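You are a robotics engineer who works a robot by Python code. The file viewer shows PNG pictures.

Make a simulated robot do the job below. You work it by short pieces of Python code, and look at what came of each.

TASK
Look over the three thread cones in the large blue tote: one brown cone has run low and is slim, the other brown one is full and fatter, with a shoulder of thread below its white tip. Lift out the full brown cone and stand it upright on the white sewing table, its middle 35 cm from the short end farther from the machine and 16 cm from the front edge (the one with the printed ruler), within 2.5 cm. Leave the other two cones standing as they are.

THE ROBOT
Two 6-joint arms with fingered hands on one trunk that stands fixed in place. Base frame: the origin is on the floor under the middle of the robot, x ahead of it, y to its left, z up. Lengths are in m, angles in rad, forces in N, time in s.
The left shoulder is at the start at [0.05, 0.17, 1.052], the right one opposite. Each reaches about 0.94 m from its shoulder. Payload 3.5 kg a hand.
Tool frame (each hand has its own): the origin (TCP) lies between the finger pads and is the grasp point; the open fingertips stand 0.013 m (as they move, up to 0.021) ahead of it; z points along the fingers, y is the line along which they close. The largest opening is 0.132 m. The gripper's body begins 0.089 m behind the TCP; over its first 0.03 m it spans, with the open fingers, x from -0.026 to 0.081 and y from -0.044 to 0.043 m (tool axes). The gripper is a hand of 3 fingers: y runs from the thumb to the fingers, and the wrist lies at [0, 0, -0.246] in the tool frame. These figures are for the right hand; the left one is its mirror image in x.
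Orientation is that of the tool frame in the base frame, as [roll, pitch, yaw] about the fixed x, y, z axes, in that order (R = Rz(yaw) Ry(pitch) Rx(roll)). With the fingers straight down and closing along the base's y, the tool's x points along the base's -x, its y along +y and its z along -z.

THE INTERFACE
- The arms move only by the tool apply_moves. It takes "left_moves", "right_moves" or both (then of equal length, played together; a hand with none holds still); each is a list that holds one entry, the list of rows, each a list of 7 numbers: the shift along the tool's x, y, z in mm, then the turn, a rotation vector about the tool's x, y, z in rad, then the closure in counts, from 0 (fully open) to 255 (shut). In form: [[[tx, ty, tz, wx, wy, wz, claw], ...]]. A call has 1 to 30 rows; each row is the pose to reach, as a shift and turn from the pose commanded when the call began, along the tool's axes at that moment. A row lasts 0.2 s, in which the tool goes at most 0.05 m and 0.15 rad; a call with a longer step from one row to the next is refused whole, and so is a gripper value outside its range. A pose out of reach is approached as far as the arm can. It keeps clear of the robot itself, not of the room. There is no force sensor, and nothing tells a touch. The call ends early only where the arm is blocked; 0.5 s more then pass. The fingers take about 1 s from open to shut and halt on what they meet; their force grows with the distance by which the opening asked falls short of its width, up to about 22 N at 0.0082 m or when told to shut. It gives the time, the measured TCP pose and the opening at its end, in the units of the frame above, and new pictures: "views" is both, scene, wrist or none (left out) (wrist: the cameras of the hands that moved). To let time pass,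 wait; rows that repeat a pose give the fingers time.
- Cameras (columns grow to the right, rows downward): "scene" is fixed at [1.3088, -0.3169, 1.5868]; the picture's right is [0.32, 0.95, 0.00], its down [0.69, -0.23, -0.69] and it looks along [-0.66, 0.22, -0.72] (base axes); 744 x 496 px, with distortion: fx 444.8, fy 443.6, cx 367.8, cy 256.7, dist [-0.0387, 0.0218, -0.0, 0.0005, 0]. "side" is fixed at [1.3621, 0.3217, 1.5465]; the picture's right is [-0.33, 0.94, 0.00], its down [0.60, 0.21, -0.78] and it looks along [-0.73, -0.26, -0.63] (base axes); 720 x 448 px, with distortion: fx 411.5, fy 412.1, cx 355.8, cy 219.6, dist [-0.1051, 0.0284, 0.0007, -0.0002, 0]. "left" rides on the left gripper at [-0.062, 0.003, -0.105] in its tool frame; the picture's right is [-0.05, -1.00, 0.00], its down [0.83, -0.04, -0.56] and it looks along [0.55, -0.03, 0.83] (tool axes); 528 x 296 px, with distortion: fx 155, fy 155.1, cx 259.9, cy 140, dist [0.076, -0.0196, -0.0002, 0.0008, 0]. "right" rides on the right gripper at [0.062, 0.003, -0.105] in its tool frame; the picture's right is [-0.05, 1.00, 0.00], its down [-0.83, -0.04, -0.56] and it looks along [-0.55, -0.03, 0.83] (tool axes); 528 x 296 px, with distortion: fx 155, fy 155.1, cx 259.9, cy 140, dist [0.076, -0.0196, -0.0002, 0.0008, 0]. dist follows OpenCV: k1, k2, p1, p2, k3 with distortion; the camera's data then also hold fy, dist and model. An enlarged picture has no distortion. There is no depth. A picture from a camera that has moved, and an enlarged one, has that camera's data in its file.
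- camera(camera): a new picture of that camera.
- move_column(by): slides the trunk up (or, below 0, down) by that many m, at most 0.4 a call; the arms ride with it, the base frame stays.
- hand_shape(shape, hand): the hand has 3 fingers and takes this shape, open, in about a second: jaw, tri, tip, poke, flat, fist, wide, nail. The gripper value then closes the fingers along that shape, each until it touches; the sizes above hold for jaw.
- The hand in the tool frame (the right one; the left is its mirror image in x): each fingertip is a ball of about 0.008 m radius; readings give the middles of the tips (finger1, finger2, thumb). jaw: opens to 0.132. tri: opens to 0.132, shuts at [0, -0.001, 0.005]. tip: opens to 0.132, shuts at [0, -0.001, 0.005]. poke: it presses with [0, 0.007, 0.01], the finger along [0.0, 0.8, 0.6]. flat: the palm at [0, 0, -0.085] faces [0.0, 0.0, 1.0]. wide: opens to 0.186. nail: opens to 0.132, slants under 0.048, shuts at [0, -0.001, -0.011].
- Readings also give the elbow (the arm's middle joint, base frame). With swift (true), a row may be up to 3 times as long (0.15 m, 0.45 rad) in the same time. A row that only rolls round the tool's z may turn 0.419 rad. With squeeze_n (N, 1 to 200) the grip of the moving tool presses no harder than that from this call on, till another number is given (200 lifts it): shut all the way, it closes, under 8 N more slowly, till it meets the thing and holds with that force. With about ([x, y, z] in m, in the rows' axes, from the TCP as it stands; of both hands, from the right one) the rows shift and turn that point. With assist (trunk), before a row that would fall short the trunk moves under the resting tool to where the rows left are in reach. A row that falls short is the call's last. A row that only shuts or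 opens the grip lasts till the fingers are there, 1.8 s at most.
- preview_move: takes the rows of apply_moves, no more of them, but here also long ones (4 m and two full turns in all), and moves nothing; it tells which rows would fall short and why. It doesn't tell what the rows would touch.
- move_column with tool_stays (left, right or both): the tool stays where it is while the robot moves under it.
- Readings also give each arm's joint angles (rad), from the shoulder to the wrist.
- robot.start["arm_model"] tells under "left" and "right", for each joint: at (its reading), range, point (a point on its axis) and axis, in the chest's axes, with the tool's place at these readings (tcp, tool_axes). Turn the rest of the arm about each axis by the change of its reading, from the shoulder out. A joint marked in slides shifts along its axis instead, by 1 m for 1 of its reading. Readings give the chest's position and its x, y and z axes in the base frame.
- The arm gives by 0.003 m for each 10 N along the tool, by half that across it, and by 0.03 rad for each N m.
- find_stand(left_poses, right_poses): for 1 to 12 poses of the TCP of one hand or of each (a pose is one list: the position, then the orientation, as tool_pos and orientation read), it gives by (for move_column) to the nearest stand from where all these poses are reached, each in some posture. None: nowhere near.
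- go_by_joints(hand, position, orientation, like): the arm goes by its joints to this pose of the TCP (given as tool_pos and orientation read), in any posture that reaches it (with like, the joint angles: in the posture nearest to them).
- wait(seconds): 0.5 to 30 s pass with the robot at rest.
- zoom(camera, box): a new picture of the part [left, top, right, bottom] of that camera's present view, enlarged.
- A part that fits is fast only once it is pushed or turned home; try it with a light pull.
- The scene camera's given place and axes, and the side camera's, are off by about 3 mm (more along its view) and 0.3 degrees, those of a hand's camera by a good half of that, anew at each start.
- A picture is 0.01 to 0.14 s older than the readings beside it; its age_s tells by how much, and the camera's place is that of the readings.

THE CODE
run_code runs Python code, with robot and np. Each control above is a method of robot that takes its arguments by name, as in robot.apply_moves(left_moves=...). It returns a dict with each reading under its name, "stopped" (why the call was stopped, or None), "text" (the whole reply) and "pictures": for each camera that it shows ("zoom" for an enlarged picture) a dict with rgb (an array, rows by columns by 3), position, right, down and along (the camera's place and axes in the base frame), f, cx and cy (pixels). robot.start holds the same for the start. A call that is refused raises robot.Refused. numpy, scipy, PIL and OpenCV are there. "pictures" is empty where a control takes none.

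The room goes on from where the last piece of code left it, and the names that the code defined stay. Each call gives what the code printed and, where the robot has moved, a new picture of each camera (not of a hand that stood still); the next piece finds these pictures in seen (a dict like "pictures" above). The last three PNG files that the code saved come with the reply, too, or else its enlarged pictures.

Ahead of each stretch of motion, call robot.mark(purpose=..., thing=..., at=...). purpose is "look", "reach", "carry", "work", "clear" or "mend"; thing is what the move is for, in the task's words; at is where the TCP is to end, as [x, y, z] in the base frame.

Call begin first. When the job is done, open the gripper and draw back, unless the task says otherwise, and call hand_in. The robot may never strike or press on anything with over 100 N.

Request:
begin()

```text
The code runs in /workdir/runs/start0.
time_s: 0.0
left_tool_pos: [0.3455, 0.6221, 1.0595]
left_orientation: [3.141, 0.003, -3.142]
left_finger_gap: 0.1318
left_shape: jaw
left_fingertips: [[-0.0121, 0.0747, 0.0053], [0.0125, 0.0742, 0.0052], [-0.0008, -0.075, 0.0042]]
left_joint angles: [0.99, 2.012, 0.0, 0.176, 0.0, -2.011, 0.581]
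left_elbow: [0.2955, 0.5459, 1.2626]
right_tool_pos: [0.5779, -0.0944, 0.9824]
right_orientation: [3.14, 0.001, -3.142]
right_finger_gap: 0.1318
right_shape: jaw
right_fingertips: [[0.012, 0.0739, 0.0052], [-0.0116, 0.0739, 0.0053], [0.0001, -0.0752, 0.0039]]
right_joint angles: [-0.141, 1.894, 0.0, 0.143, 0.0, -1.894, -1.429]
right_elbow: [0.4791, -0.1083, 1.1986]
trunk travel left (down, up): [-0.537, 0.173]
chest position: [0.0004, -0.0007, 1.0511]
chest axes: [[1.0, 0.0002, 0.0], [-0.0002, 1.0, -0.0006], [0.0, 0.0006, 1.0]]
at 0 s; pictures: scene, right, left, side
```

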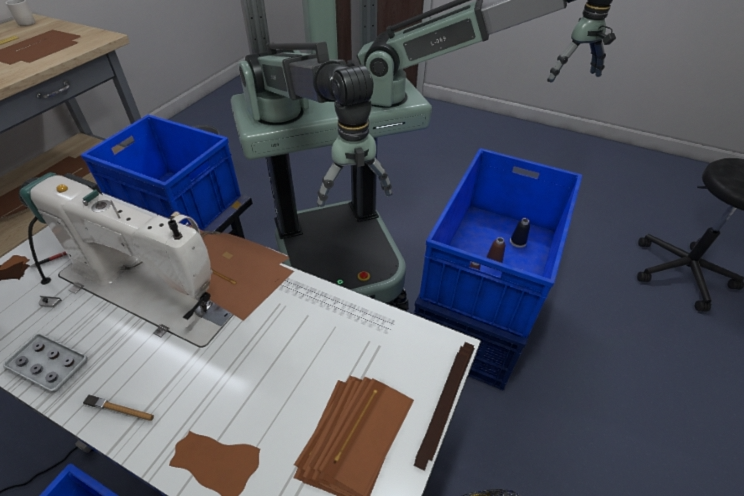

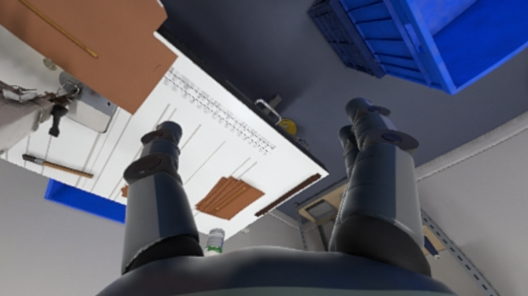

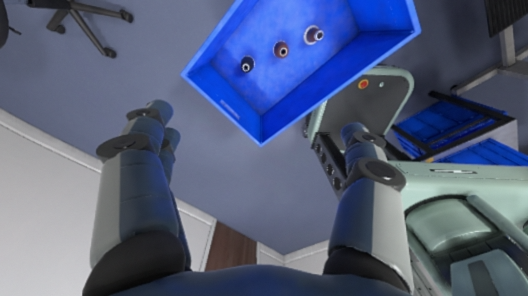

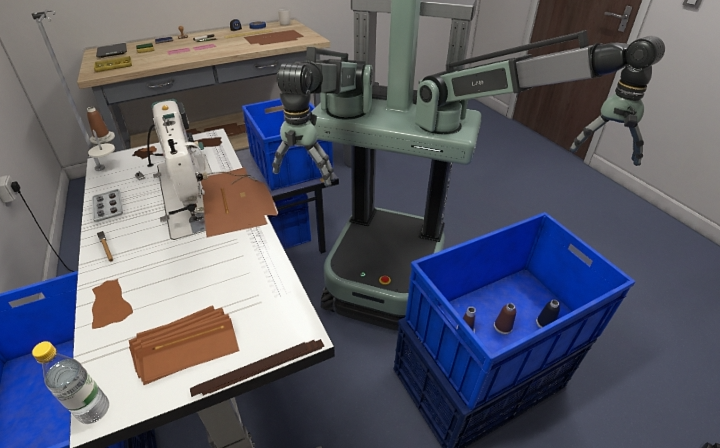

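```python
import numpy as np, cv2, json
from PIL import Image
S=robot.start
print(S.keys())
print(json.dumps(S['arm_model'],default=str)[:3500])
for k,p in S['pictures'].items():
    print(k,{a:b for a,b in p.items() if a!='rgb'})
z1=robot.zoom(camera='side',box=[440,270,580,357])['pictures']['zoom']
z2=robot.zoom(camera='scene',box=[450,190,574,273])['pictures']['zoom']
z3=robot.zoom(camera='left',box=[225,10,345,90])['pictures']['zoom']
for z in (z1,z2,z3): print({a:b for a,b in z.items() if a!='rgb'}, z['rgb'].shape)
```

```text
dict_keys(['stopped', 'text', 'time_s', 'left_tool_pos', 'left_orientation', 'left_finger_gap', 'left_shape', 'left_fingertips', 'left_joint angles', 'left_elbow', 'right_tool_pos', 'right_orientation', 'right_finger_gap', 'right_shape', 'right_fingertips', 'right_joint angles', 'right_elbow', 'trunk travel left (down, up)', 'chest position', 'chest axes', 'pictures', 'arm_model'])
{"left": {"at": [0.9903, 2.01289, 0.0, 0.17628, 0.0, -2.0101, 0.5805], "range": [[-1.8675, 1.8675], [0.66323, 2.40855], [0.0, 0.0], [0.0, 0.27925], [-2.86234, 2.86234], [-2.00713, 2.00713], [-3.00197, 3.00197]], "point": [[0.05, 0.1694, -0.1292], [0.05, 0.1694, 0.0008], [0.1988, 0.396, 0.1293], [0.296, 0.5443, 0.2134], [0.296, 0.5443, 0.2134], [0.3456, 0.6199, 0.2562], [0.3457, 0.6201, 0.1912]], "axis": [[0.0, -0.0006, 1.0], [0.8362, -0.5484, -0.0004], [0.0, 0.0, 0.0], [0.4957, 0.7555, 0.4283], [-0.4957, -0.7555, -0.4283], [0.8362, -0.5484, -0.0004], [-0.0015, -0.0031, 1.0]], "slides": [false, false, false, true, false, false, false], "tcp": [0.346, 0.6206, 0.0099], "tool_axes": [[-1.0, 0.0, -0.0015], [0.0, 1.0, 0.0031], [0.0015, 0.0031, -1.0]]}, "right": {"at": [-0.14102, 1.89368, 0.0, 0.14242, 0.0, -1.89368, -1.42995], "range": [[-1.8675, 1.8675], [0.66323, 2.40855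], [0.0, 0.0], [0.0, 0.27925], [-2.86234, 2.86234], [-2.00713, 2.00713], [-3.00197, 3.00197]], "point": [[0.05, -0.1706, -0.1294], [0.05, -0.1706, 0.0006], [0.3317, -0.1307, 0.0958], [0.4842, -0.1091, 0.1473], [0.4842, -0.1091, 0.1473], [0.5781, -0.0958, 0.179], [0.5781, -0.0957, 0.114]], "axis": [[0.0, 0.0006, -1.0], [0.1406, -0.9901, -0.0006], [0.0, 0.0, 0.0], [0.9389, 0.1331, 0.3173], [0.9389, 0.1331, 0.3173], [0.1406, -0.9901, -0.0006], [-0.0001, 0.0006, -1.0]], "slides": [false, false, false, true, false, false, false], "tcp": [0.5781, -0.0956, -0.0673], "tool_axes": [[-1.0, -0.0002, 0.0001], [-0.0002, 1.0, 0.0006], [-0.0001, 0.0006, -1.0]]}}
scene {'position': array([ 1.3088, -0.3169,  1.5868]), 'right': array([0.3188, 0.9478, 0.    ]), 'down': array([ 0.685 , -0.2304, -0.6911]), 'along': array([-0.655 ,  0.2203, -0.7228]), 'f': 444.8, 'cx': 367.8, 'cy': 256.7, 'fy': 443.6, 'dist': array([-0.0387,  0.0218, -0.    ,  0.0005,  0.    ]), 'model': 'radial', 'age_s': 0.09}
right {'position': array([ 0.5165, -0.0917,  1.0868]), 'right': array([ 0.0525,  0.9987, -0.    ]), 'down': array([ 0.8305, -0.0436,  0.5553]), 'along': array([ 0.5545, -0.0292, -0.8316]), 'f': 155.0, 'cx': 259.9, 'cy': 140.0, 'fy': 155.1, 'dist': array([ 0.076 , -0.0196, -0.0002,  0.0008,  0.    ]), 'model': 'radial', 'age_s': 0.046}
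left {'position': array([0.4067, 0.6244, 1.1641]), 'right': array([ 0.052 , -0.9986, -0.0029]), 'down': array([-0.8314, -0.0449,  0.5539]), 'along': array([-0.5533, -0.0264, -0.8326]), 'f': 155.0, 'cx': 259.9, 'cy': 140.0, 'fy': 155.1, 'dist': array([ 0.076 , -0.0196, -0.0002,  0.0008,  0.    ]), 'model': 'radial', 'age_s': 0.022}
side {'position': array([1.3621, 0.3217, 1.5465]), 'right': array([-0.3286,  0.9445,  0.    ]), 'down': array([ 0.5951,  0.2071, -0.7766]), 'along': array([-0.7334, -0.2552, -0.6301]), 'f': 411.5, 'cx': 355.8, 'cy': 219.6, 'fy': 412.1, 'dist': array([-0.1051,  0.0284,  0.0007, -0.0002,  0.    ]), 'model': 'radial', 'age_s': 0.069}
{'position': array([1.3621, 0.3217, 1.5465]), 'right': array([-0.3286,  0.9445,  0.    ]), 'down': array([ 0.5951,  0.2071, -0.7766]), 'along': array([-0.7334, -0.2552, -0.6301]), 'f': 1987.7, 'cx': -409.1, 'cy': -242.5, 'age_s': 0.069} (450, 720, 3)
{'position': array([ 1.3088, -0.3169,  1.5868]), 'right': array([0.3188, 0.9478, 0.    ]), 'down': array([ 0.685 , -0.2304, -0.6911]), 'along': array([-0.655 ,  0.2203, -0.7228]), 'f': 2637.3, 'cx': -487.9, 'cy': 401.2, 'age_s': 0.09} (500, 744, 3)
{'position': array([0.4067, 0.6244, 1.1641]), 'right': array([ 0.052 , -0.9986, -0.0029]), 'down': array([-0.8314, -0.0449,  0.5539]), 'along': array([-0.5533, -0.0264, -0.8326]), 'f': 603.8, 'cx': 169.8, 'cy': 485.4, 'age_s': 0.022} (296, 528, 3)
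at 0 s; pictures: 002_zoom.png, 003_zoom.png, 004_zoom.png
```

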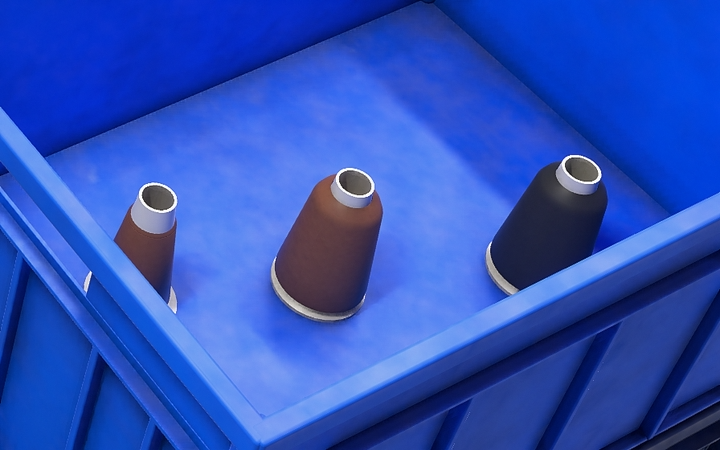

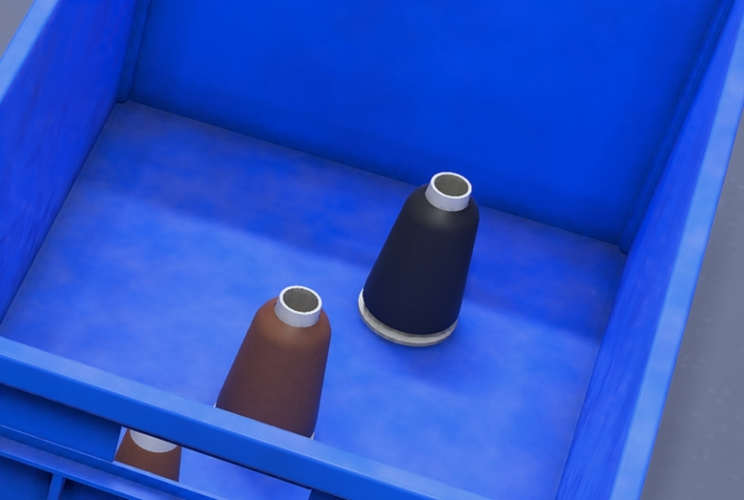

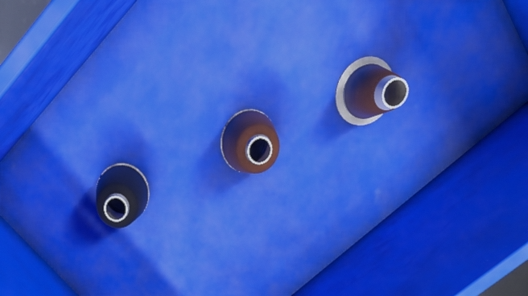

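```python
def ray(p,u,v):
    fx=p['f']; fy=p.get('fy',fx)
    if 'dist' in p and p['dist'] is not None:
        K=np.array([[fx,0,p['cx']],[0,fy,p['cy']],[0,0,1.]])
        x,y=cv2.undistortPointsIter(np.array([[[u,v]]],float),K,np.array(p['dist'],float),None,None,(3,100,1e-10))[0,0]
    else:
        x=(u-p['cx'])/fx; y=(v-p['cy'])/fy
    d=x*np.array(p['right'])+y*np.array(p['down'])+np.array(p['along'])
    return np.array(p['position'],float), d/np.linalg.norm(d)
def tri(*rs):
    A=np.zeros((3,3));b=np.zeros(3)
    for o,d in rs:
        M=np.eye(3)-np.outer(d,d);A+=M;b+=M@o
    X=np.linalg.solve(A,b)
    return X,[round(float(np.linalg.norm(np.cross(X-o,d))),4) for o,d in rs]
def onz(r,z):
    o,d=r; return o+d*(z-o[2])/d[2]
def proj(p,X):
    X=np.atleast_2d(X)-np.array(p['position'])
    c=np.stack([X@p['right'],X@p['down'],X@p['along']],1)
    fx=p['f']; fy=p.get('fy',fx)
    K=np.array([[fx,0,p['cx']],[0,fy,p['cy']],[0,0,1.]])
    return cv2.projectPoints(c,np.zeros(3),np.zeros(3),K,np.array(p.get('dist',np.zeros(5)),float))[0][:,0]
np.set_printoptions(precision=4,suppress=True)
print('full top',tri(ray(z1,353.5,182),ray(z2,299.5,299.5),ray(z3,259.5,150)))
print('full top 2',tri(ray(z1,353.5,182),ray(z2,299.5,299.5)))
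print('black top',tri(ray(z1,580.5,169),ray(z2,451,185),ray(z3,116,208)))
print('slim top',tri(ray(z1,157.5,197),ray(z3,394.5,93)))
print('full base',tri(ray(z1,318,286),ray(z3,249,141)))
print('black base',tri(ray(z2,408,312),ray(z3,123,191)))
P=S['pictures']
print('tote rim')
for a,b in [((411,263),(427,240)),((546,213),(480,149)),((635,281),(582,175)),((492,362),(554,284))]:
    print(tri(ray(P['side'],*a),ray(P['scene'],*b)))
print('table corner',tri(ray(P['side'],334,347),ray(P['scene'],480,341)))
z4=robot.zoom(camera='side',box=[220,280,360,400])['pictures']['zoom']
z5=robot.zoom(camera='scene',box=[380,290,510,400])['pictures']['zoom']
z6=robot.zoom(camera='side',box=[40,190,360,448])['pictures']['zoom']
```

```text
full top (array([0.35  , 0.5282, 0.4449]), [0.0031, 0.0056, 0.0043])
full top 2 (array([0.3348, 0.5341, 0.4301]), [0.0001, 0.0001])
black top (array([0.2861, 0.6777, 0.4443]), [0.0034, 0.0059, 0.0044])
slim top (array([0.4105, 0.4036, 0.4494]), [0.0, 0.0])
full base (array([0.3551, 0.5308, 0.3358]), [0.0014, 0.0014])
black base (array([0.2876, 0.6761, 0.3285]), [0.0053, 0.0053])
tote rim
(array([0.4147, 0.1814, 0.6067]), [0.0029, 0.0029])
(array([-0.0247,  0.6118,  0.5918]), [0.0017, 0.0017])
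(array([0.2614, 0.8889, 0.5979]), [0.0025, 0.0025])
(array([0.6901, 0.4678, 0.5922]), [0.0024, 0.0024])
table corner (array([0.8679, 0.0975, 0.7352]), [0.0011, 0.0011])
at 0 s; pictures: 005_zoom.png, 006_zoom.png, 007_zoom.png
```

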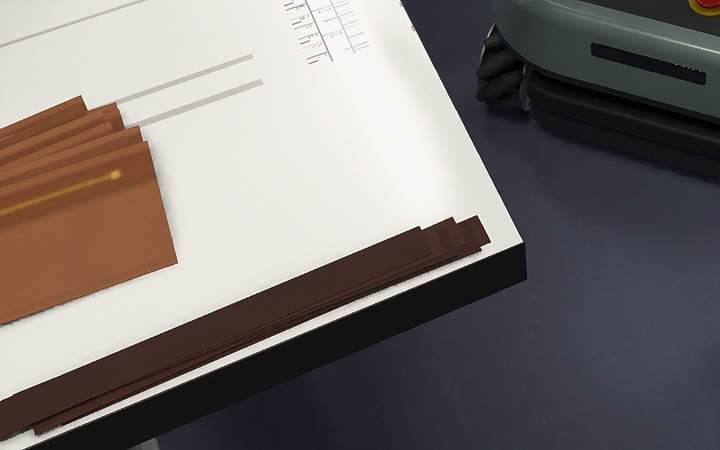

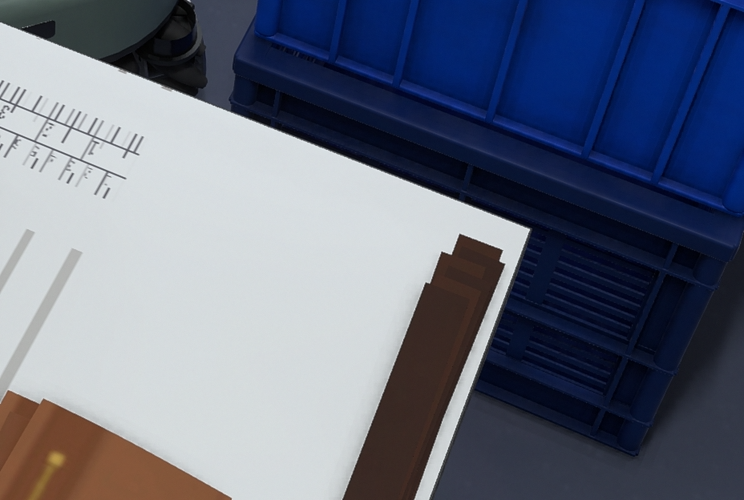

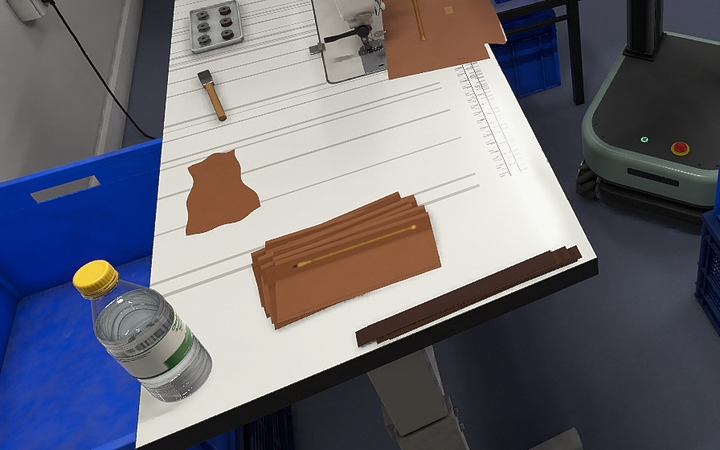

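```python
print('corner',tri(ray(z4,524.5,241.5),ray(z5,530,228.5)))
print('line end1',tri(ray(z4,262.5,81.5),ray(z5,77,250)))
print('line end2',tri(ray(z4,252.5,57),ray(z5,30,231)))
print('ruler',tri(ray(z4,332,61),ray(z5,127,178)))
z7=robot.zoom(camera='scene',box=[260,240,420,380])['pictures']['zoom']
z8=robot.zoom(camera='side',box=[190,190,330,310])['pictures']['zoom']
zt=0.737
for nm,p,pts in [('z6',z6,[(597,258),(487,44),(136,447),(162,138),(174,0)]),('z5',z5,[(530,228.5),(0,22.5),(415,499)]),('z4',z4,[(524.5,241.5),(399,0),(28,449)])]:
    for q in pts: print(nm,q,onz(ray(p,*q),zt))
z9=robot.zoom(camera='scene',box=[0,160,500,496])['pictures']['zoom']
```

```text
corner (array([0.868 , 0.0974, 0.7381]), [0.0009, 0.0009])
line end1 (array([ 0.8097, -0.1205,  0.74  ]), [0.0014, 0.0014])
line end2 (array([ 0.7916, -0.1387,  0.739 ]), [0.0016, 0.0016])
ruler (array([ 0.7787, -0.0827,  0.7415]), [0.0013, 0.0013])
z6 (597, 258) [0.87   0.0973 0.737 ]
z6 (487, 44) [ 0.4938 -0.283   0.737 ]
z6 (136, 447) [ 1.2635 -0.2989  0.737 ]
z6 (162, 138) [ 0.8948 -0.6705  0.737 ]
z6 (174, 0) [ 0.5792 -0.9876  0.737 ]
z5 (530, 228.5) [0.8664 0.0983 0.737 ]
z5 (0, 22.5) [ 0.6579 -0.1109  0.737 ]
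z5 (415, 499) [ 0.9767 -0.0195  0.737 ]
z4 (524.5, 241.5) [0.8684 0.0972 0.737 ]
z4 (399, 0) [ 0.709 -0.065  0.737]
z4 (28, 449) [ 1.0833 -0.1157  0.737 ]
at 0 s; pictures: 008_zoom.png, 009_zoom.png, 010_zoom.png
```

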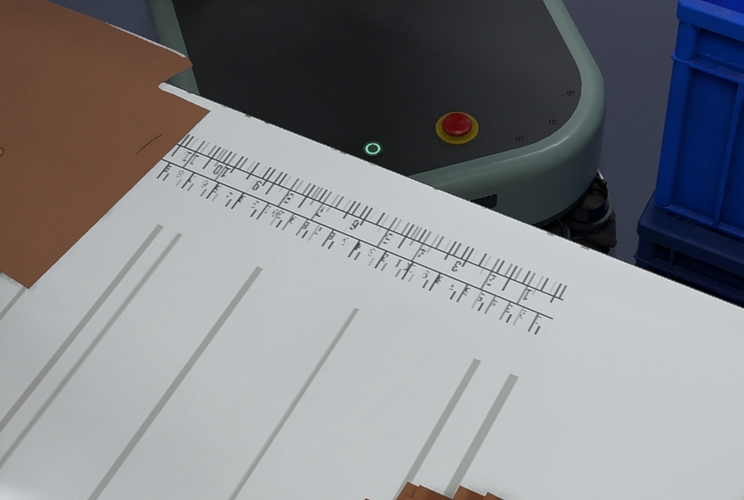

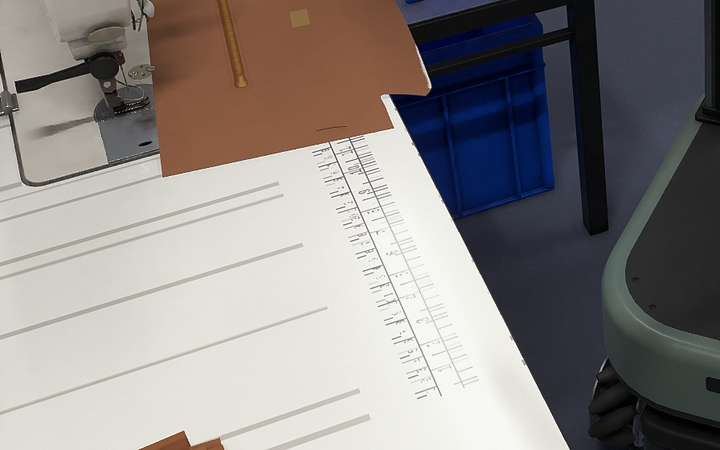

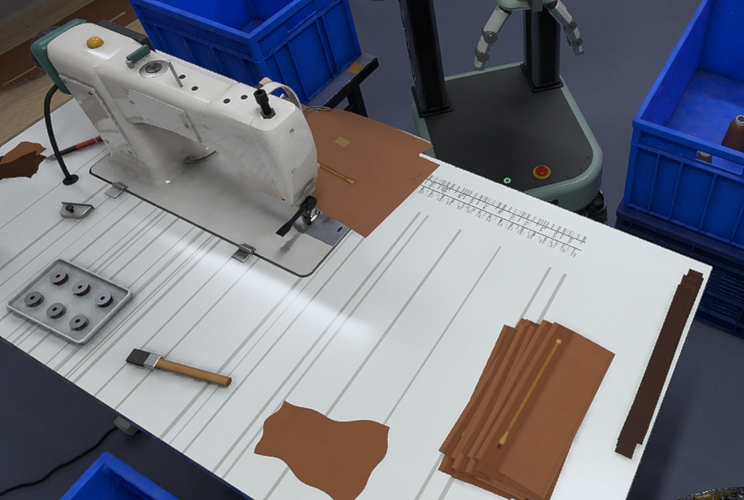

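```python
from scipy.spatial.transform import Rotation as Rot
def RofS(s,h): return Rot.from_euler('xyz',s[h+'_orientation']).as_matrix()
def tips(s,h): return np.array(s[h+'_tool_pos'])+np.array(s[h+'_fingertips'])@RofS(s,h).T
def mark(z,X,rad=None,col=(255,0,0),img=None):
    im=z['rgb'].copy() if img is None else img
    for x,q in zip(np.atleast_2d(X),proj(z,X)):
        r=3 if rad is None else z['f']*rad/((x-z['position'])@z['along'])
        cv2.circle(im,(int(round(q[0]*16)),int(round(q[1]*16))),int(r*16),col,1,cv2.LINE_AA,4)
    return im
ZZ={}
ZZ['scR']=robot.zoom(camera='scene',box=[295,140,419,223])['pictures']['zoom']
ZZ['scL']=robot.zoom(camera='scene',box=[515,20,639,103])['pictures']['zoom']
ZZ['siR']=robot.zoom(camera='side',box=[245,130,365,205])['pictures']['zoom']
ZZ['siL']=robot.zoom(camera='side',box=[550,105,670,180])['pictures']['zoom']
a=np.hstack([mark(ZZ['scR'],tips(S,'right'),.008),mark(ZZ['scL'],tips(S,'left'),.008)])
b=np.hstack([mark(ZZ['siR'],tips(S,'right'),.008),mark(ZZ['siL'],tips(S,'left'),.008)])
Image.fromarray(a).save('a.png');Image.fromarray(b).save('b.png')
zr=robot.zoom(camera='right',box=[150,60,340,230])['pictures']['zoom']
Image.fromarray(cv2.resize(zr['rgb'],None,fx=2,fy=2,interpolation=cv2.INTER_CUBIC)).save('c.png')
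for k,h in [('scR','right'),('scL','left'),('siR','right'),('siL','left')]: print(k,proj(ZZ[k],tips(S,h)))
print(zr['rgb'].shape)
```

```text
scR [[555.2646 284.4672]
 [577.5926 322.0473]
 [175.6208 382.9914]]
scL [[521.9755 316.374 ]
 [486.9557 295.4962]
 [239.0339 348.6723]]
siR [[518.7988 293.56  ]
 [497.6751 323.2965]
 [190.2669 243.4547]]
siL [[511.1566 340.263 ]
 [498.9901 313.1276]
 [139.9789 270.9617]]
(296, 528, 3)
at 0 s; pictures: a.png, b.png, c.png
```

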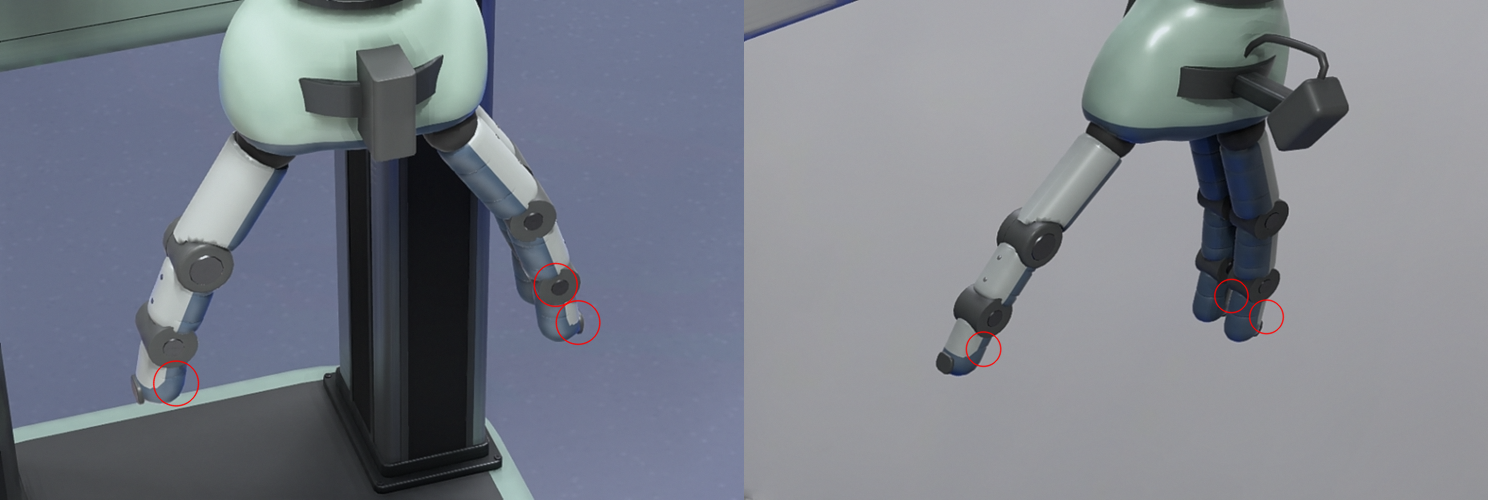

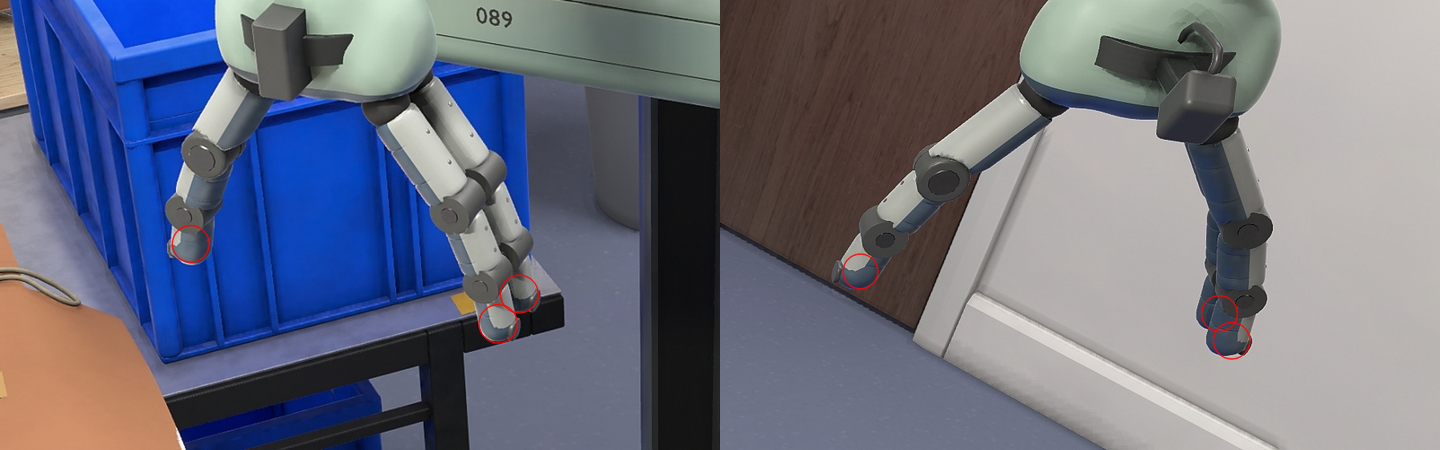

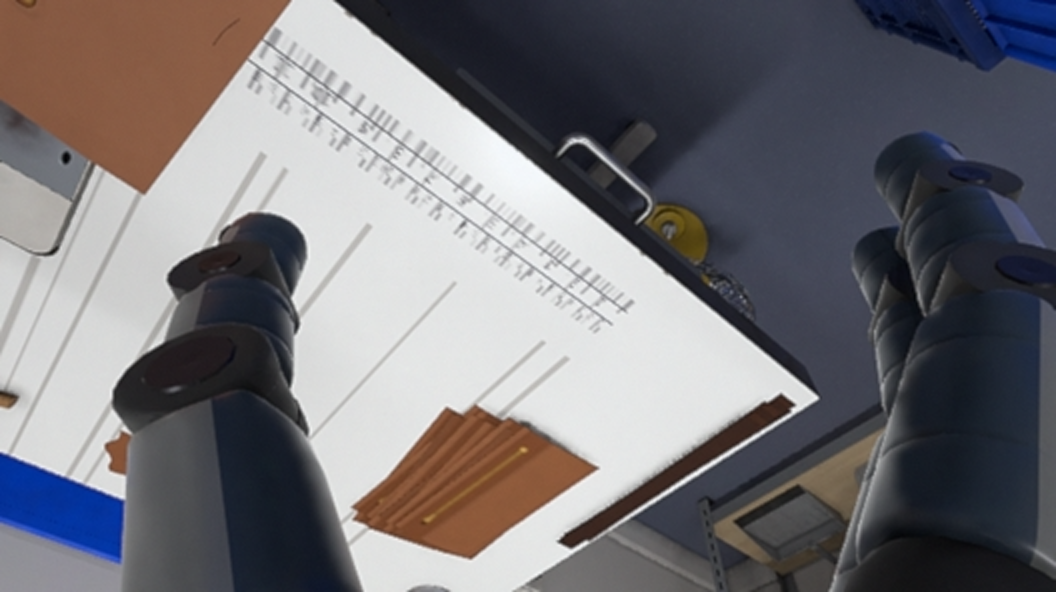

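```python
from scipy.optimize import least_squares
tR,tL=tips(S,'right'),tips(S,'left')
known=[('scene',ZZ['scR'],tR[2],(161,381)),('scene',ZZ['scR'],tR[1],(559,320)),('scene',ZZ['scR'],tR[0],(536,283)),
('scene',ZZ['scL'],tL[2],(216,357)),('scene',ZZ['scL'],tL[0],(499,324)),('scene',ZZ['scL'],tL[1],(466,304)),
('side',ZZ['siR'],tR[2],(191,246)),('side',ZZ['siR'],tR[1],(497,326)),('side',ZZ['siR'],tR[0],(518,296)),
('side',ZZ['siL'],tL[2],(136,273)),('side',ZZ['siL'],tL[0],(506,339)),('side',ZZ['siL'],tL[1],(495,312))]
h=lambda u,v:((u+.5)/2-.5,(v+.5)/2-.5)
F={'corner':[('side',z4,(524.5,241.5)),('scene',z5,(530,228.5)),('right',zr,h(818,398))],
'l1':[('side',z4,(262.5,81.5)),('scene',z5,(77,250)),('right',zr,h(567,357))],
'l2':[('side',z4,(252.5,57)),('scene',z5,(30,231)),('right',zr,h(544,342))],
'l3':[('side',z8,(326.5,308)),('scene',z7,(356.5,309)),('right',zr,h(455,283))],
'l4':[('side',z8,(302.5,244.5)),('scene',z7,(260.5,267.5)),('right',zr,h(369,225))],
'l5':[('side',z8,(283,195)),('scene',z7,(180,234)),('right',zr,h(286,169))],
'l6':[('side',z8,(279,184)),('scene',z7,(160.5,226)),('right',zr,h(264,153))],
'full':[('side',z1,(353.5,182)),('scene',z2,(299.5,299.5)),('left',z3,(259.5,150))],
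'black':[('side',z1,(580.5,169)),('scene',z2,(451,185)),('left',z3,(116,208))],
'slim':[('side',z1,(157.5,197)),('left',z3,(394.5,93))]}
cams=['scene','side','left','right']; names=list(F)
def adj(p,c):
    Rm=Rot.from_rotvec(c[3:]).as_matrix(); q=dict(p)
    q['position']=np.array(p['position'])+c[:3]
    for k in('right','down','along'): q[k]=Rm@np.array(p[k])
    return q
def res(x):
    C=dict(zip(cams,x[:24].reshape(4,6))); X=dict(zip(names,x[24:].reshape(-1,3))); r=[]
    for c in cams:
        s=1 if c in('scene','side') else .6
        r+=list(C[c][:3]/(.003*s))+list(C[c][3:]/(.005*s))
    for c,p,Xk,uv in known: r+=list((proj(adj(p,C[c]),Xk)[0]-uv)/3)
    for n in names:
        for c,p,uv in F[n]: r+=list((proj(adj(p,C[c]),X[n])[0]-uv)/(1.2 if c in('scene','side') else .7))
    for n in names[1:7]: r.append((X[n][2]-X['corner'][2])/.0003)
    for n in('black','slim'): r.append((X[n][2]-X['full'][2])/.001)
    return np.array(r)
x0=np.r_[np.zeros(24),np.concatenate([tri(*[ray(p,*uv) for c,p,uv in F[n]])[0] for n in names])]
sol=least_squares(res,x0,x_scale=.003)
CC=dict(zip(cams,sol.x[:24].reshape(4,6))); XX=dict(zip(names,sol.x[24:].reshape(-1,3)))
sd=np.sqrt(np.diag(np.linalg.inv(sol.jac.T@sol.jac)))[24:].reshape(-1,3)
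print(2*sol.cost,len(sol.fun)-len(sol.x)); print(CC)
for n,s in zip(names,sd): print(n,XX[n],s)
zt=XX['corner'][2]
A_=lambda p,c:adj(p,CC[c])
for nm,p,pts in [('side',z6,[(487,44),(136,447)]),('scene',z5,[(0,22.5),(415,499)]),('scene',z7,[(211,111)]),('side',z8,[(397,111),(568,449)]),('right',zr,[h(333,0),h(530,585)])]:
    for q in pts:
        X=onz(ray(A_(p,nm),*q),zt); d=X-XX['corner']; print(nm,q,X,np.degrees(np.arctan2(d[1],d[0])))
for a,b in [((411,263),(427,240)),((546,213),(480,149)),((635,281),(582,175)),((492,362),(554,284))]:
    print(tri(ray(A_(P['side'],'side'),*a),ray(A_(P['scene'],'scene'),*b)))
zc=robot.zoom(camera='side',box=[470,288,546,348])['pictures']['zoom']
zm=robot.zoom(camera='side',box=[100,85,340,245])['pictures']['zoom']
zw=robot.zoom(camera='side',box=[420,10,700,185])['pictures']['zoom']
```

```text
16.6846857161759 60
{'scene': array([ 0.0029,  0.    ,  0.0004,  0.006 , -0.0011, -0.0025]), 'side': array([ 0.0013, -0.0008,  0.0013, -0.0003, -0.0001, -0.0019]), 'left': array([ 0.0003,  0.0003,  0.0005,  0.0004, -0.0006,  0.0003]), 'right': array([-0.0021,  0.0002,  0.0025,  0.001 , -0.0002,  0.0007])}
corner [0.8761 0.0996 0.7492] [0.001  0.0008 0.0012]
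l1 [ 0.8171 -0.1159  0.7492] [0.0011 0.0008 0.0013]
l2 [ 0.7997 -0.1338  0.7492] [0.0011 0.0008 0.0013]
l3 [ 0.7391 -0.1947  0.7493] [0.0012 0.0008 0.0013]
l4 [ 0.6877 -0.2455  0.7493] [0.0012 0.0009 0.0013]
l5 [ 0.6442 -0.2893  0.7493] [0.0013 0.001  0.0013]
l6 [ 0.6332 -0.3     0.7492] [0.0013 0.001  0.0013]
full [0.355  0.5311 0.4512] [0.0021 0.0012 0.0024]
black [0.2919 0.6798 0.4515] [0.0023 0.0015 0.0025]
slim [0.4114 0.4043 0.4508] [0.002  0.001  0.0025]
side (487, 44) [ 0.5056 -0.2744  0.7492] -134.73017401901538
side (136, 447) [ 1.265  -0.2916  0.7492] -45.17174421302196
scene (0, 22.5) [ 0.6708 -0.1069  0.7492] -134.81684277462784
scene (415, 499) [ 0.9853 -0.0173  0.7492] -46.9478758319826
scene (211, 111) [ 0.5428 -0.2466  0.7492] -133.913129909954
side (397, 111) [ 0.5213 -0.2558  0.7492] -134.9432877564278
side (568, 449) [0.7985 0.0204 0.7492] -134.38187121023424
right (166.25, -0.25) [ 0.5482 -0.2289  0.7492] -134.94410519582746
right (264.75, 292.25) [ 1.1696 -0.182   0.7492] -43.81176418347551
(array([0.4294, 0.184 , 0.6205]), [0.0022, 0.0022])
(array([-0.0004,  0.6086,  0.609 ]), [0.0011, 0.0011])
(array([0.2851, 0.8787, 0.6187]), [0.0013, 0.0013])
(array([0.7034, 0.4654, 0.6094]), [0.0019, 0.0019])
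at 0 s; pictures: 016_zoom.png, 017_zoom.png, 018_zoom.png
```

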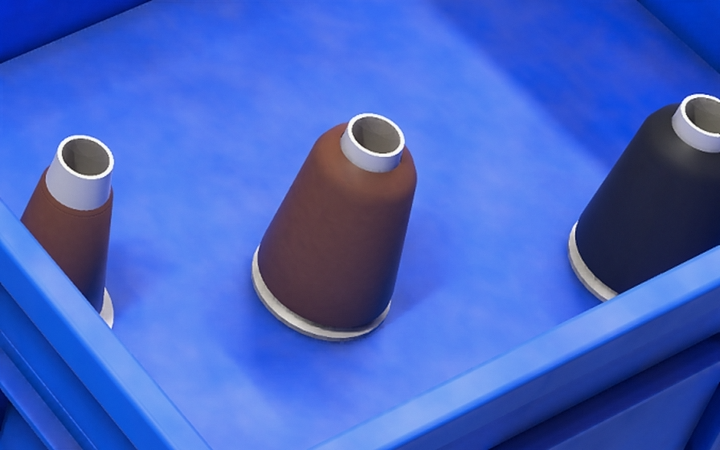

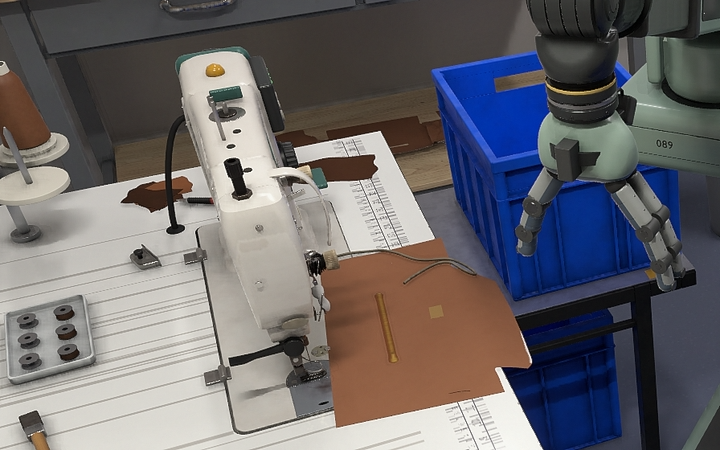

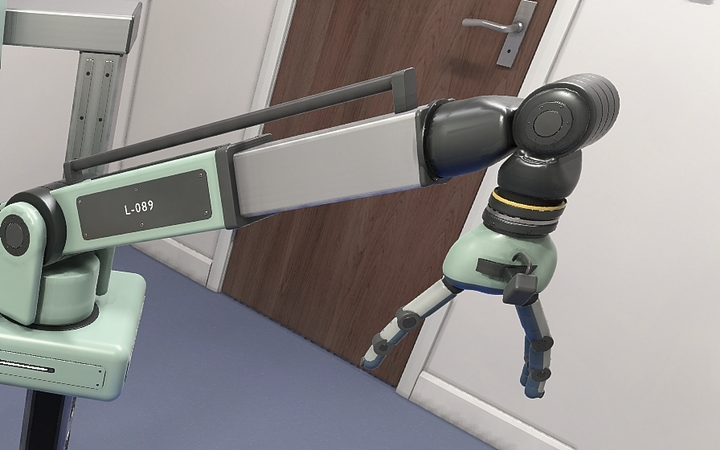

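```python
def ring(c,r,n=120): 
    t=np.linspace(0,2*np.pi,n); return np.c_[c[0]+r*np.cos(t),c[1]+r*np.sin(t),np.full(n,c[2])]
def draw(im,p,pts,col=(255,255,0)):
    cv2.polylines(im,[np.round(proj(p,pts)*16).astype(np.int32)],False,col,1,cv2.LINE_AA,4)
zca=A_(zc,'side'); c=XX['full']
# fit the bottom edge of the flange
pts=[(252,272),(258,293),(275,315),(300,332),(330,341),(360,337),(380,324),(390,306)]
f=lambda x:[np.linalg.norm(onz(ray(zca,*q),x[0])[:2]-c[:2])-x[1] for q in pts]
s=least_squares(f,[.33,.037]); print('base z, r',s.x,s.fun)
zb=s.x[0]
im=zc['rgb'].copy()
for z,r in [(zb,s.x[1]),(c[2],.0145),(c[2]-.025,.025),(zb+.065,.029),(zb+.01,.034)]: draw(im,zca,ring([c[0],c[1],z],r))
Image.fromarray(im).save('a.png')
print('knob top',tri(ray(A_(zm,'side'),232,161),ray(A_(z9,'scene'),260,93)))
print('yellow',tri(ray(A_(zm,'side'),214,68),ray(A_(z9,'scene'),95,41)))
print('needle',tri(ray(A_(zm,'side'),305,372),ray(A_(z9,'scene'),303,222)))
TGT=XX['corner']+.35*np.array([-1,-1,0])/2**.5+.16*np.array([1,-1,0])/2**.5; print(TGT)
im=z9['rgb'].copy(); draw(im,A_(z9,'scene'),ring(TGT,.037),(255,0,0)); Image.fromarray(im).save('b.png')
def Rtool(az,tilt):
    a,t=np.radians(az),np.radians(tilt)
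    z=np.array([np.sin(t)*np.cos(a),np.sin(t)*np.sin(a),-np.cos(t)])
    y=np.array([-np.sin(a),np.cos(a),0]); return np.c_[np.cross(y,z),y,z]
def rows(p0,R0,poses):
    return [[*(R0.T@(np.array(p)-p0)*1000),*Rot.from_matrix(R0.T@R).as_rotvec(),float(g)] for p,R,g in poses]
pL0=np.array(S['left_tool_pos']);RL0=RofS(S,'left')
G=np.array([c[0],c[1],zb+.068])
for tilt in (32,35):
    Rg=Rtool(-32,tilt)
    r=robot.preview_move(left_moves=[rows(pL0,RL0,[(G+[0,0,.3],Rg,0),(G+[0,0,.1],Rg,0),(G,Rg,0)])]); print(r['text'])
    print(robot.find_stand(left_poses=[[*G,*Rot.from_matrix(Rg).as_euler('xyz')],[*(TGT+[0,0,.068]),*Rot.from_matrix(Rg).as_euler('xyz')],[*(TGT+[0,0,.15]),*Rot.from_matrix(Rg).as_euler('xyz')]])['text'])
```

```text
base z, r [0.3371 0.0334] [-0.0015 -0.0011 -0.0004  0.0004  0.0011  0.0005  0.0003  0.0008]
knob top (array([ 0.6149, -0.4608,  1.0383]), [0.0007, 0.0007])
yellow (array([ 0.3713, -0.6963,  1.0003]), [0.0008, 0.0008])
needle (array([ 0.5909, -0.4809,  0.7505]), [0.0029, 0.0029])
[ 0.7417 -0.261   0.7492]
every row is in reach
left fingertips at the last pose, as now bent (base frame): [[0.405, 0.587, 0.408], [0.387, 0.598, 0.396], [0.317, 0.467, 0.403]]
by: None
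every row is in reach
left fingertips at the last pose, as now bent (base frame): [[0.404, 0.588, 0.409], [0.388, 0.598, 0.395], [0.317, 0.467, 0.403]]
by: None
at 0 s; pictures: scene, side, a.png, b.png
```

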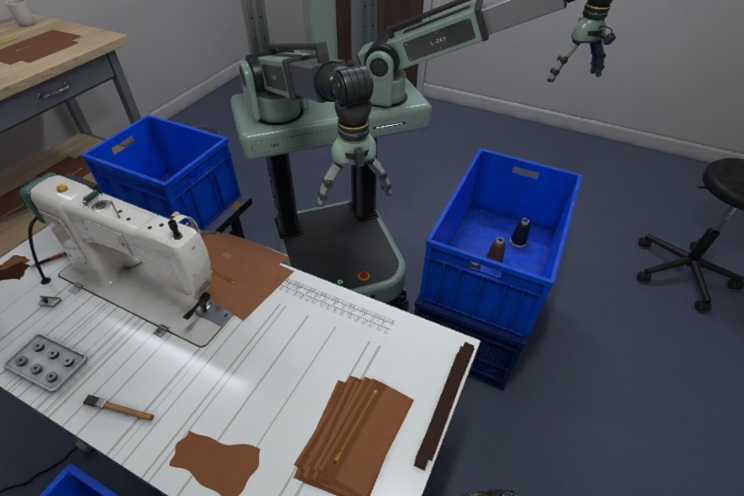

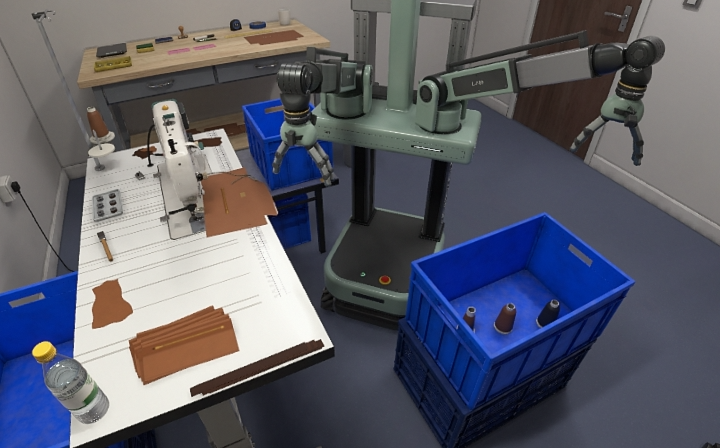

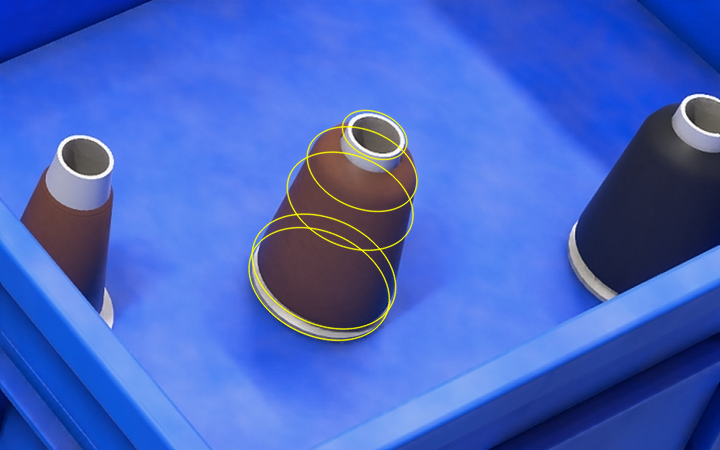

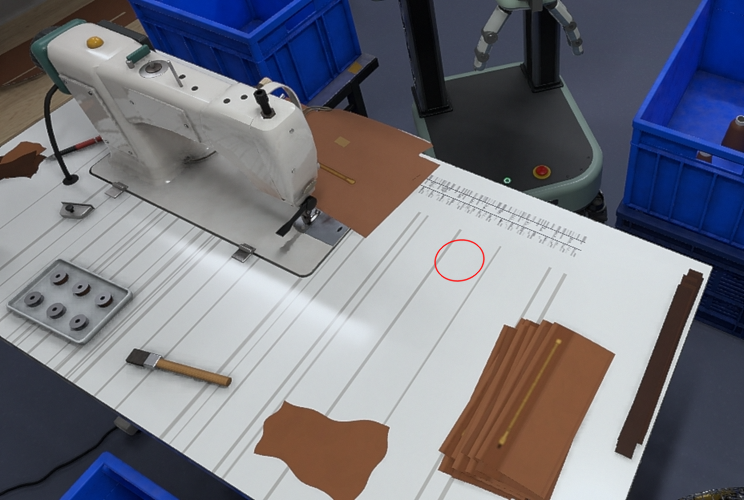

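```python
pR0=np.array(S['right_tool_pos']);RR0=RofS(S,'right')
SH=np.array([.05,.17,1.052]); SHR=np.array([.05,-.17,1.052])
Rg=Rtool(-32,35); e=Rot.from_matrix(Rg).as_euler('xyz')
print(robot.find_stand(left_poses=[[*G,*e]])['text'])
print(robot.find_stand(left_poses=[[*(TGT+[0,0,.068]),*e]])['text'])
def carry(p_from,p_to,R,s):
    w0=p_from-.246*R[:,2]-SH; w1=p_to-.246*R[:,2]-SH
    a=np.arctan2(w0[1],w0[0])*(1-s)+np.arctan2(w1[1],w1[0])*s
    r=np.hypot(*w0[:2])*(1-s)+np.hypot(*w1[:2])*s
    return SH+[r*np.cos(a),r*np.sin(a),w0[2]*(1-s)+w1[2]*s]+.246*R[:,2]
for azr in (-20,-26,-32):
    pR=SHR+[.395*np.cos(np.radians(azr)),.395*np.sin(np.radians(azr)),-.08]; RR=Rtool(azr-8,0)
    up=np.array([G[0],G[1],.88]); ov=TGT+[0,0,.13]
    L=[(G+[0,0,.3],Rg,0),(G,Rg,0),(up,Rg,0)]+[(carry(up,ov,Rg,s),Rg,0) for s in np.linspace(0,1,9)[1:]]+[(TGT+[0,0,.068],Rg,0)]
    r=robot.preview_move(left_moves=[rows(pL0,RL0,L)],right_moves=[rows(pR0,RR0,[(pR,RR,0)]*len(L))]); print(azr,pR,r['text'])
```

```text
by: -0.2
by: None
-20 [ 0.4212 -0.3051  0.972 ] every row is in reach
left fingertips at the last pose, as now bent (base frame): [[0.792, -0.205, 0.819], [0.776, -0.195, 0.805], [0.704, -0.326, 0.813]]
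right fingertips at the last pose, as now bent (base frame): [[0.446, -0.235, 0.969], [0.467, -0.246, 0.969], [0.386, -0.372, 0.97]]
-26 [ 0.405  -0.3432  0.972 ] every row is in reach
left fingertips at the last pose, as now bent (base frame): [[0.792, -0.205, 0.819], [0.776, -0.195, 0.805], [0.704, -0.326, 0.813]]
right fingertips at the last pose, as now bent (base frame): [[0.437, -0.276, 0.969], [0.457, -0.289, 0.969], [0.363, -0.406, 0.97]]
-32 [ 0.385  -0.3793  0.972 ] every row is in reach
left fingertips at the last pose, as now bent (base frame): [[0.792, -0.205, 0.819], [0.776, -0.195, 0.805], [0.704, -0.326, 0.813]]
right fingertips at the last pose, as now bent (base frame): [[0.424, -0.316, 0.969], [0.442, -0.331, 0.969], [0.337, -0.438, 0.97]]
at 0 s; pictures: scene, side
```

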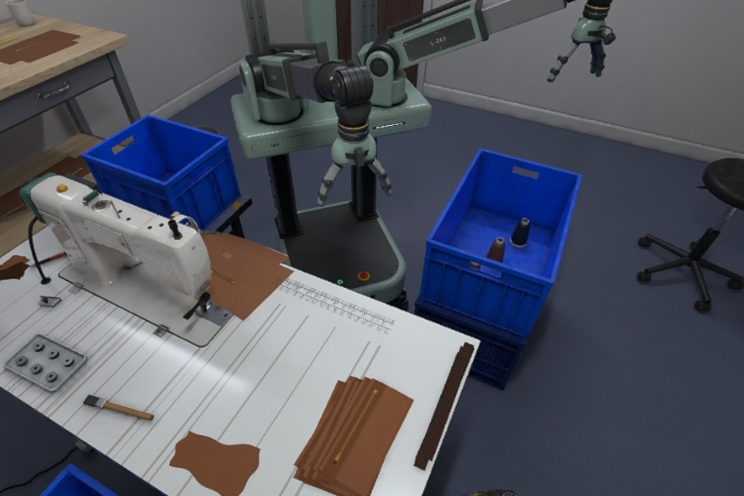

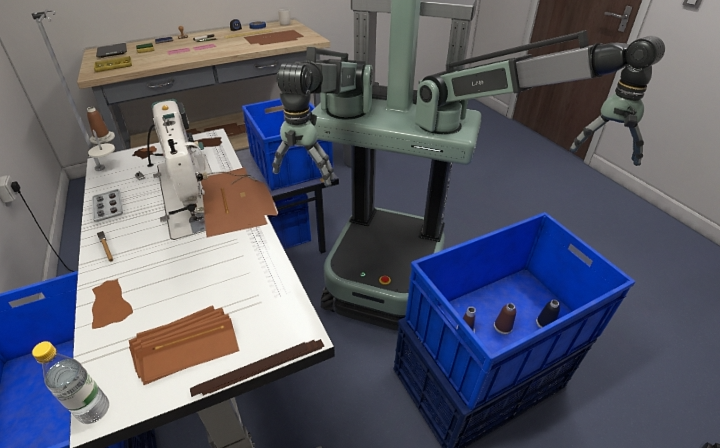

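```python
def ease(n,acc=.25):
    t=(np.arange(n)+.5)/n; v=np.minimum(1,np.minimum(t,1-t)/acc); return np.cumsum(v)/v.sum()
def slerp(R0,R1,s): return R0@Rot.from_rotvec(s*Rot.from_matrix(R0.T@R1).as_rotvec()).as_matrix()
def steps(rw):
    a=np.vstack([np.zeros(7),rw]); return np.linalg.norm(np.diff(a[:,:3],axis=0),axis=1).max(),np.linalg.norm(np.diff(a[:,3:6],axis=0),axis=1).max()
hdir=np.array([np.cos(np.radians(-32)),np.sin(np.radians(-32)),0])
G=np.array([c[0],c[1],zb+.066])-.002*hdir
PRE=G+[0,0,.095]
n=16; ss=ease(n,.22)
L=[]
for s in ss:
    u=min(1,s/.7); u=u*u*(3-2*u)
    p=pL0+(PRE-pL0)*np.array([u,u,s])
    L.append((p,slerp(RL0,Rg,u),40*s))
pR1=SHR+[.397*np.cos(np.radians(-24)),.397*np.sin(np.radians(-24)),-.08]
Rr=[(pR0+(pR1-pR0)*s,RR0,0) for s in ss]
lr,rr=rows(pL0,RL0,L),rows(pR0,RR0,Rr)
for r_ in lr: r_[6]=round(r_[6])
print(steps(lr),steps(rr))
pv=robot.preview_move(left_moves=[lr],right_moves=[rr]); print(pv['text'])
if 'every row is in reach' in pv['text'] and steps(lr)[0]<50 and steps(lr)[1]<.15:
    robot.mark(purpose='reach',thing='full brown thread cone',at=[float(v) for v in G])
    r1=robot.apply_moves(left_moves=[lr],right_moves=[rr],views='both'); print(r1['text'])
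    cmdL=(PRE.copy(),Rg.copy())
```

```text
(np.float64(47.271569288103514), np.float64(0.1383026531770627)) (np.float64(23.04862811584809), np.float64(0.0))
every row is in reach
left fingertips at the last pose, as now bent (base frame): [[0.403, 0.588, 0.502], [0.386, 0.599, 0.488], [0.315, 0.468, 0.496]]
right fingertips at the last pose, as now bent (base frame): [[0.401, -0.258, 0.969], [0.425, -0.258, 0.969], [0.413, -0.407, 0.97]]
time_s: 4.5
left_tool_pos: [0.3539, 0.5314, 0.4996]
left_orientation: [-3.141, 0.607, 2.585]
left_finger_gap: 0.1103
left_shape: jaw
left_fingertips: [[-0.0124, 0.0639, 0.0052], [0.012, 0.0639, 0.0049], [0.0005, -0.0642, 0.0042]]
left_joint angles: [1.171, 0.934, 0.0, 0.169, 0.668, -1.14, -0.508]
left_elbow: [0.202, 0.5338, 0.7601]
right_tool_pos: [0.4138, -0.3308, 0.9731]
right_orientation: [-3.141, 0.001, -3.142]
right_finger_gap: 0.1318
right_shape: jaw
right_fingertips: [[0.012, 0.0739, 0.0052], [-0.0116, 0.0739, 0.0053], [0.0001, -0.0752, 0.0039]]
right_joint angles: [0.419, 1.97, 0.0, 0.012, 0.0, -1.969, -1.991]
right_elbow: [0.33, -0.2952, 1.1812]
left joints allow a turn about the tool's z of: [2.443, -3.491]
right joints allow a turn about the tool's z of: [4.887, -0.873]
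trunk travel left (down, up): [-0.537, 0.173]
chest position: [0.0001, -0.001, 1.0511]
chest axes: [[1.0, 0.0, 0.0003], [0.0, 1.0, -0.0003], [-0.0003, 0.0003, 1.0]]
at 4 s; pictures: scene, right, left, side
```

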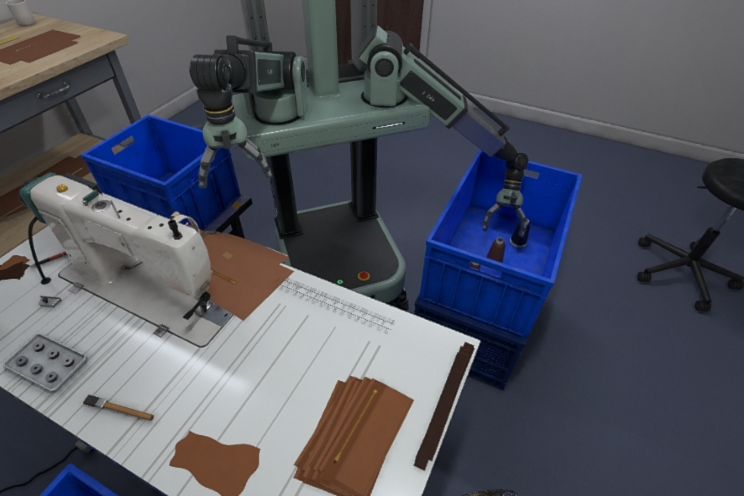

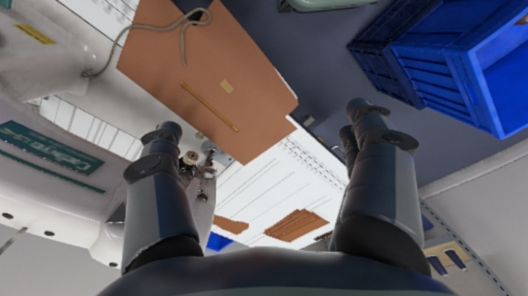

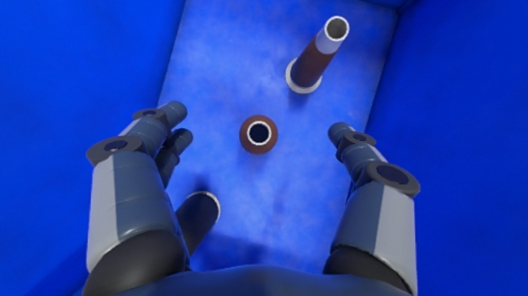

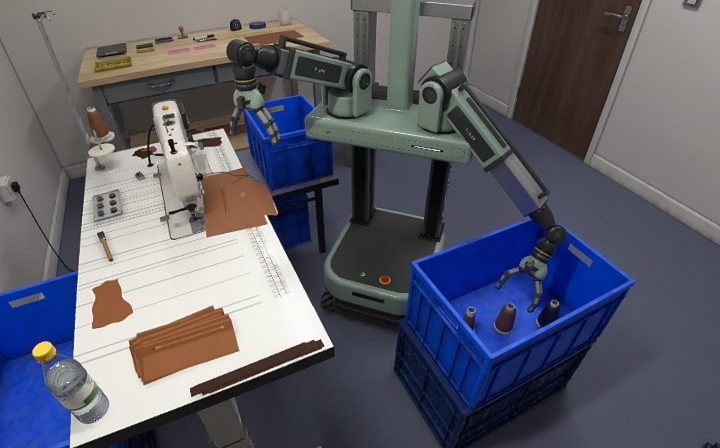

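```python
zl=robot.zoom(camera='left',box=[214,110,304,160])['pictures']['zoom']
zl2=robot.zoom(camera='left',box=[230,5,400,100])['pictures']['zoom']
im=zl['rgb'].copy(); draw(im,zl,ring(c,.0138)); draw(im,zl,ring([c[0],c[1],zb+.004],.033),(255,0,0))
im2=zl2['rgb'].copy(); s_=XX['slim']; draw(im2,zl2,ring(s_,.0138)); draw(im2,zl2,ring([s_[0],s_[1],zb+.003],.033),(255,0,0))
Image.fromarray(cv2.resize(np.vstack([im,im2]),None,fx=2,fy=2,interpolation=cv2.INTER_CUBIC)).save('a.png')
print(proj(zl,c),proj(zl2,s_),zl['position'])
zs=robot.zoom(camera='side',box=[440,190,640,350])['pictures']['zoom']
Image.fromarray(zs['rgb']).save('b.png')
```

```text
[[257.6599 128.1917]] [[329.6409  69.7017]] [0.3459 0.5395 0.6192]
at 4 s; pictures: a.png, b.png
```

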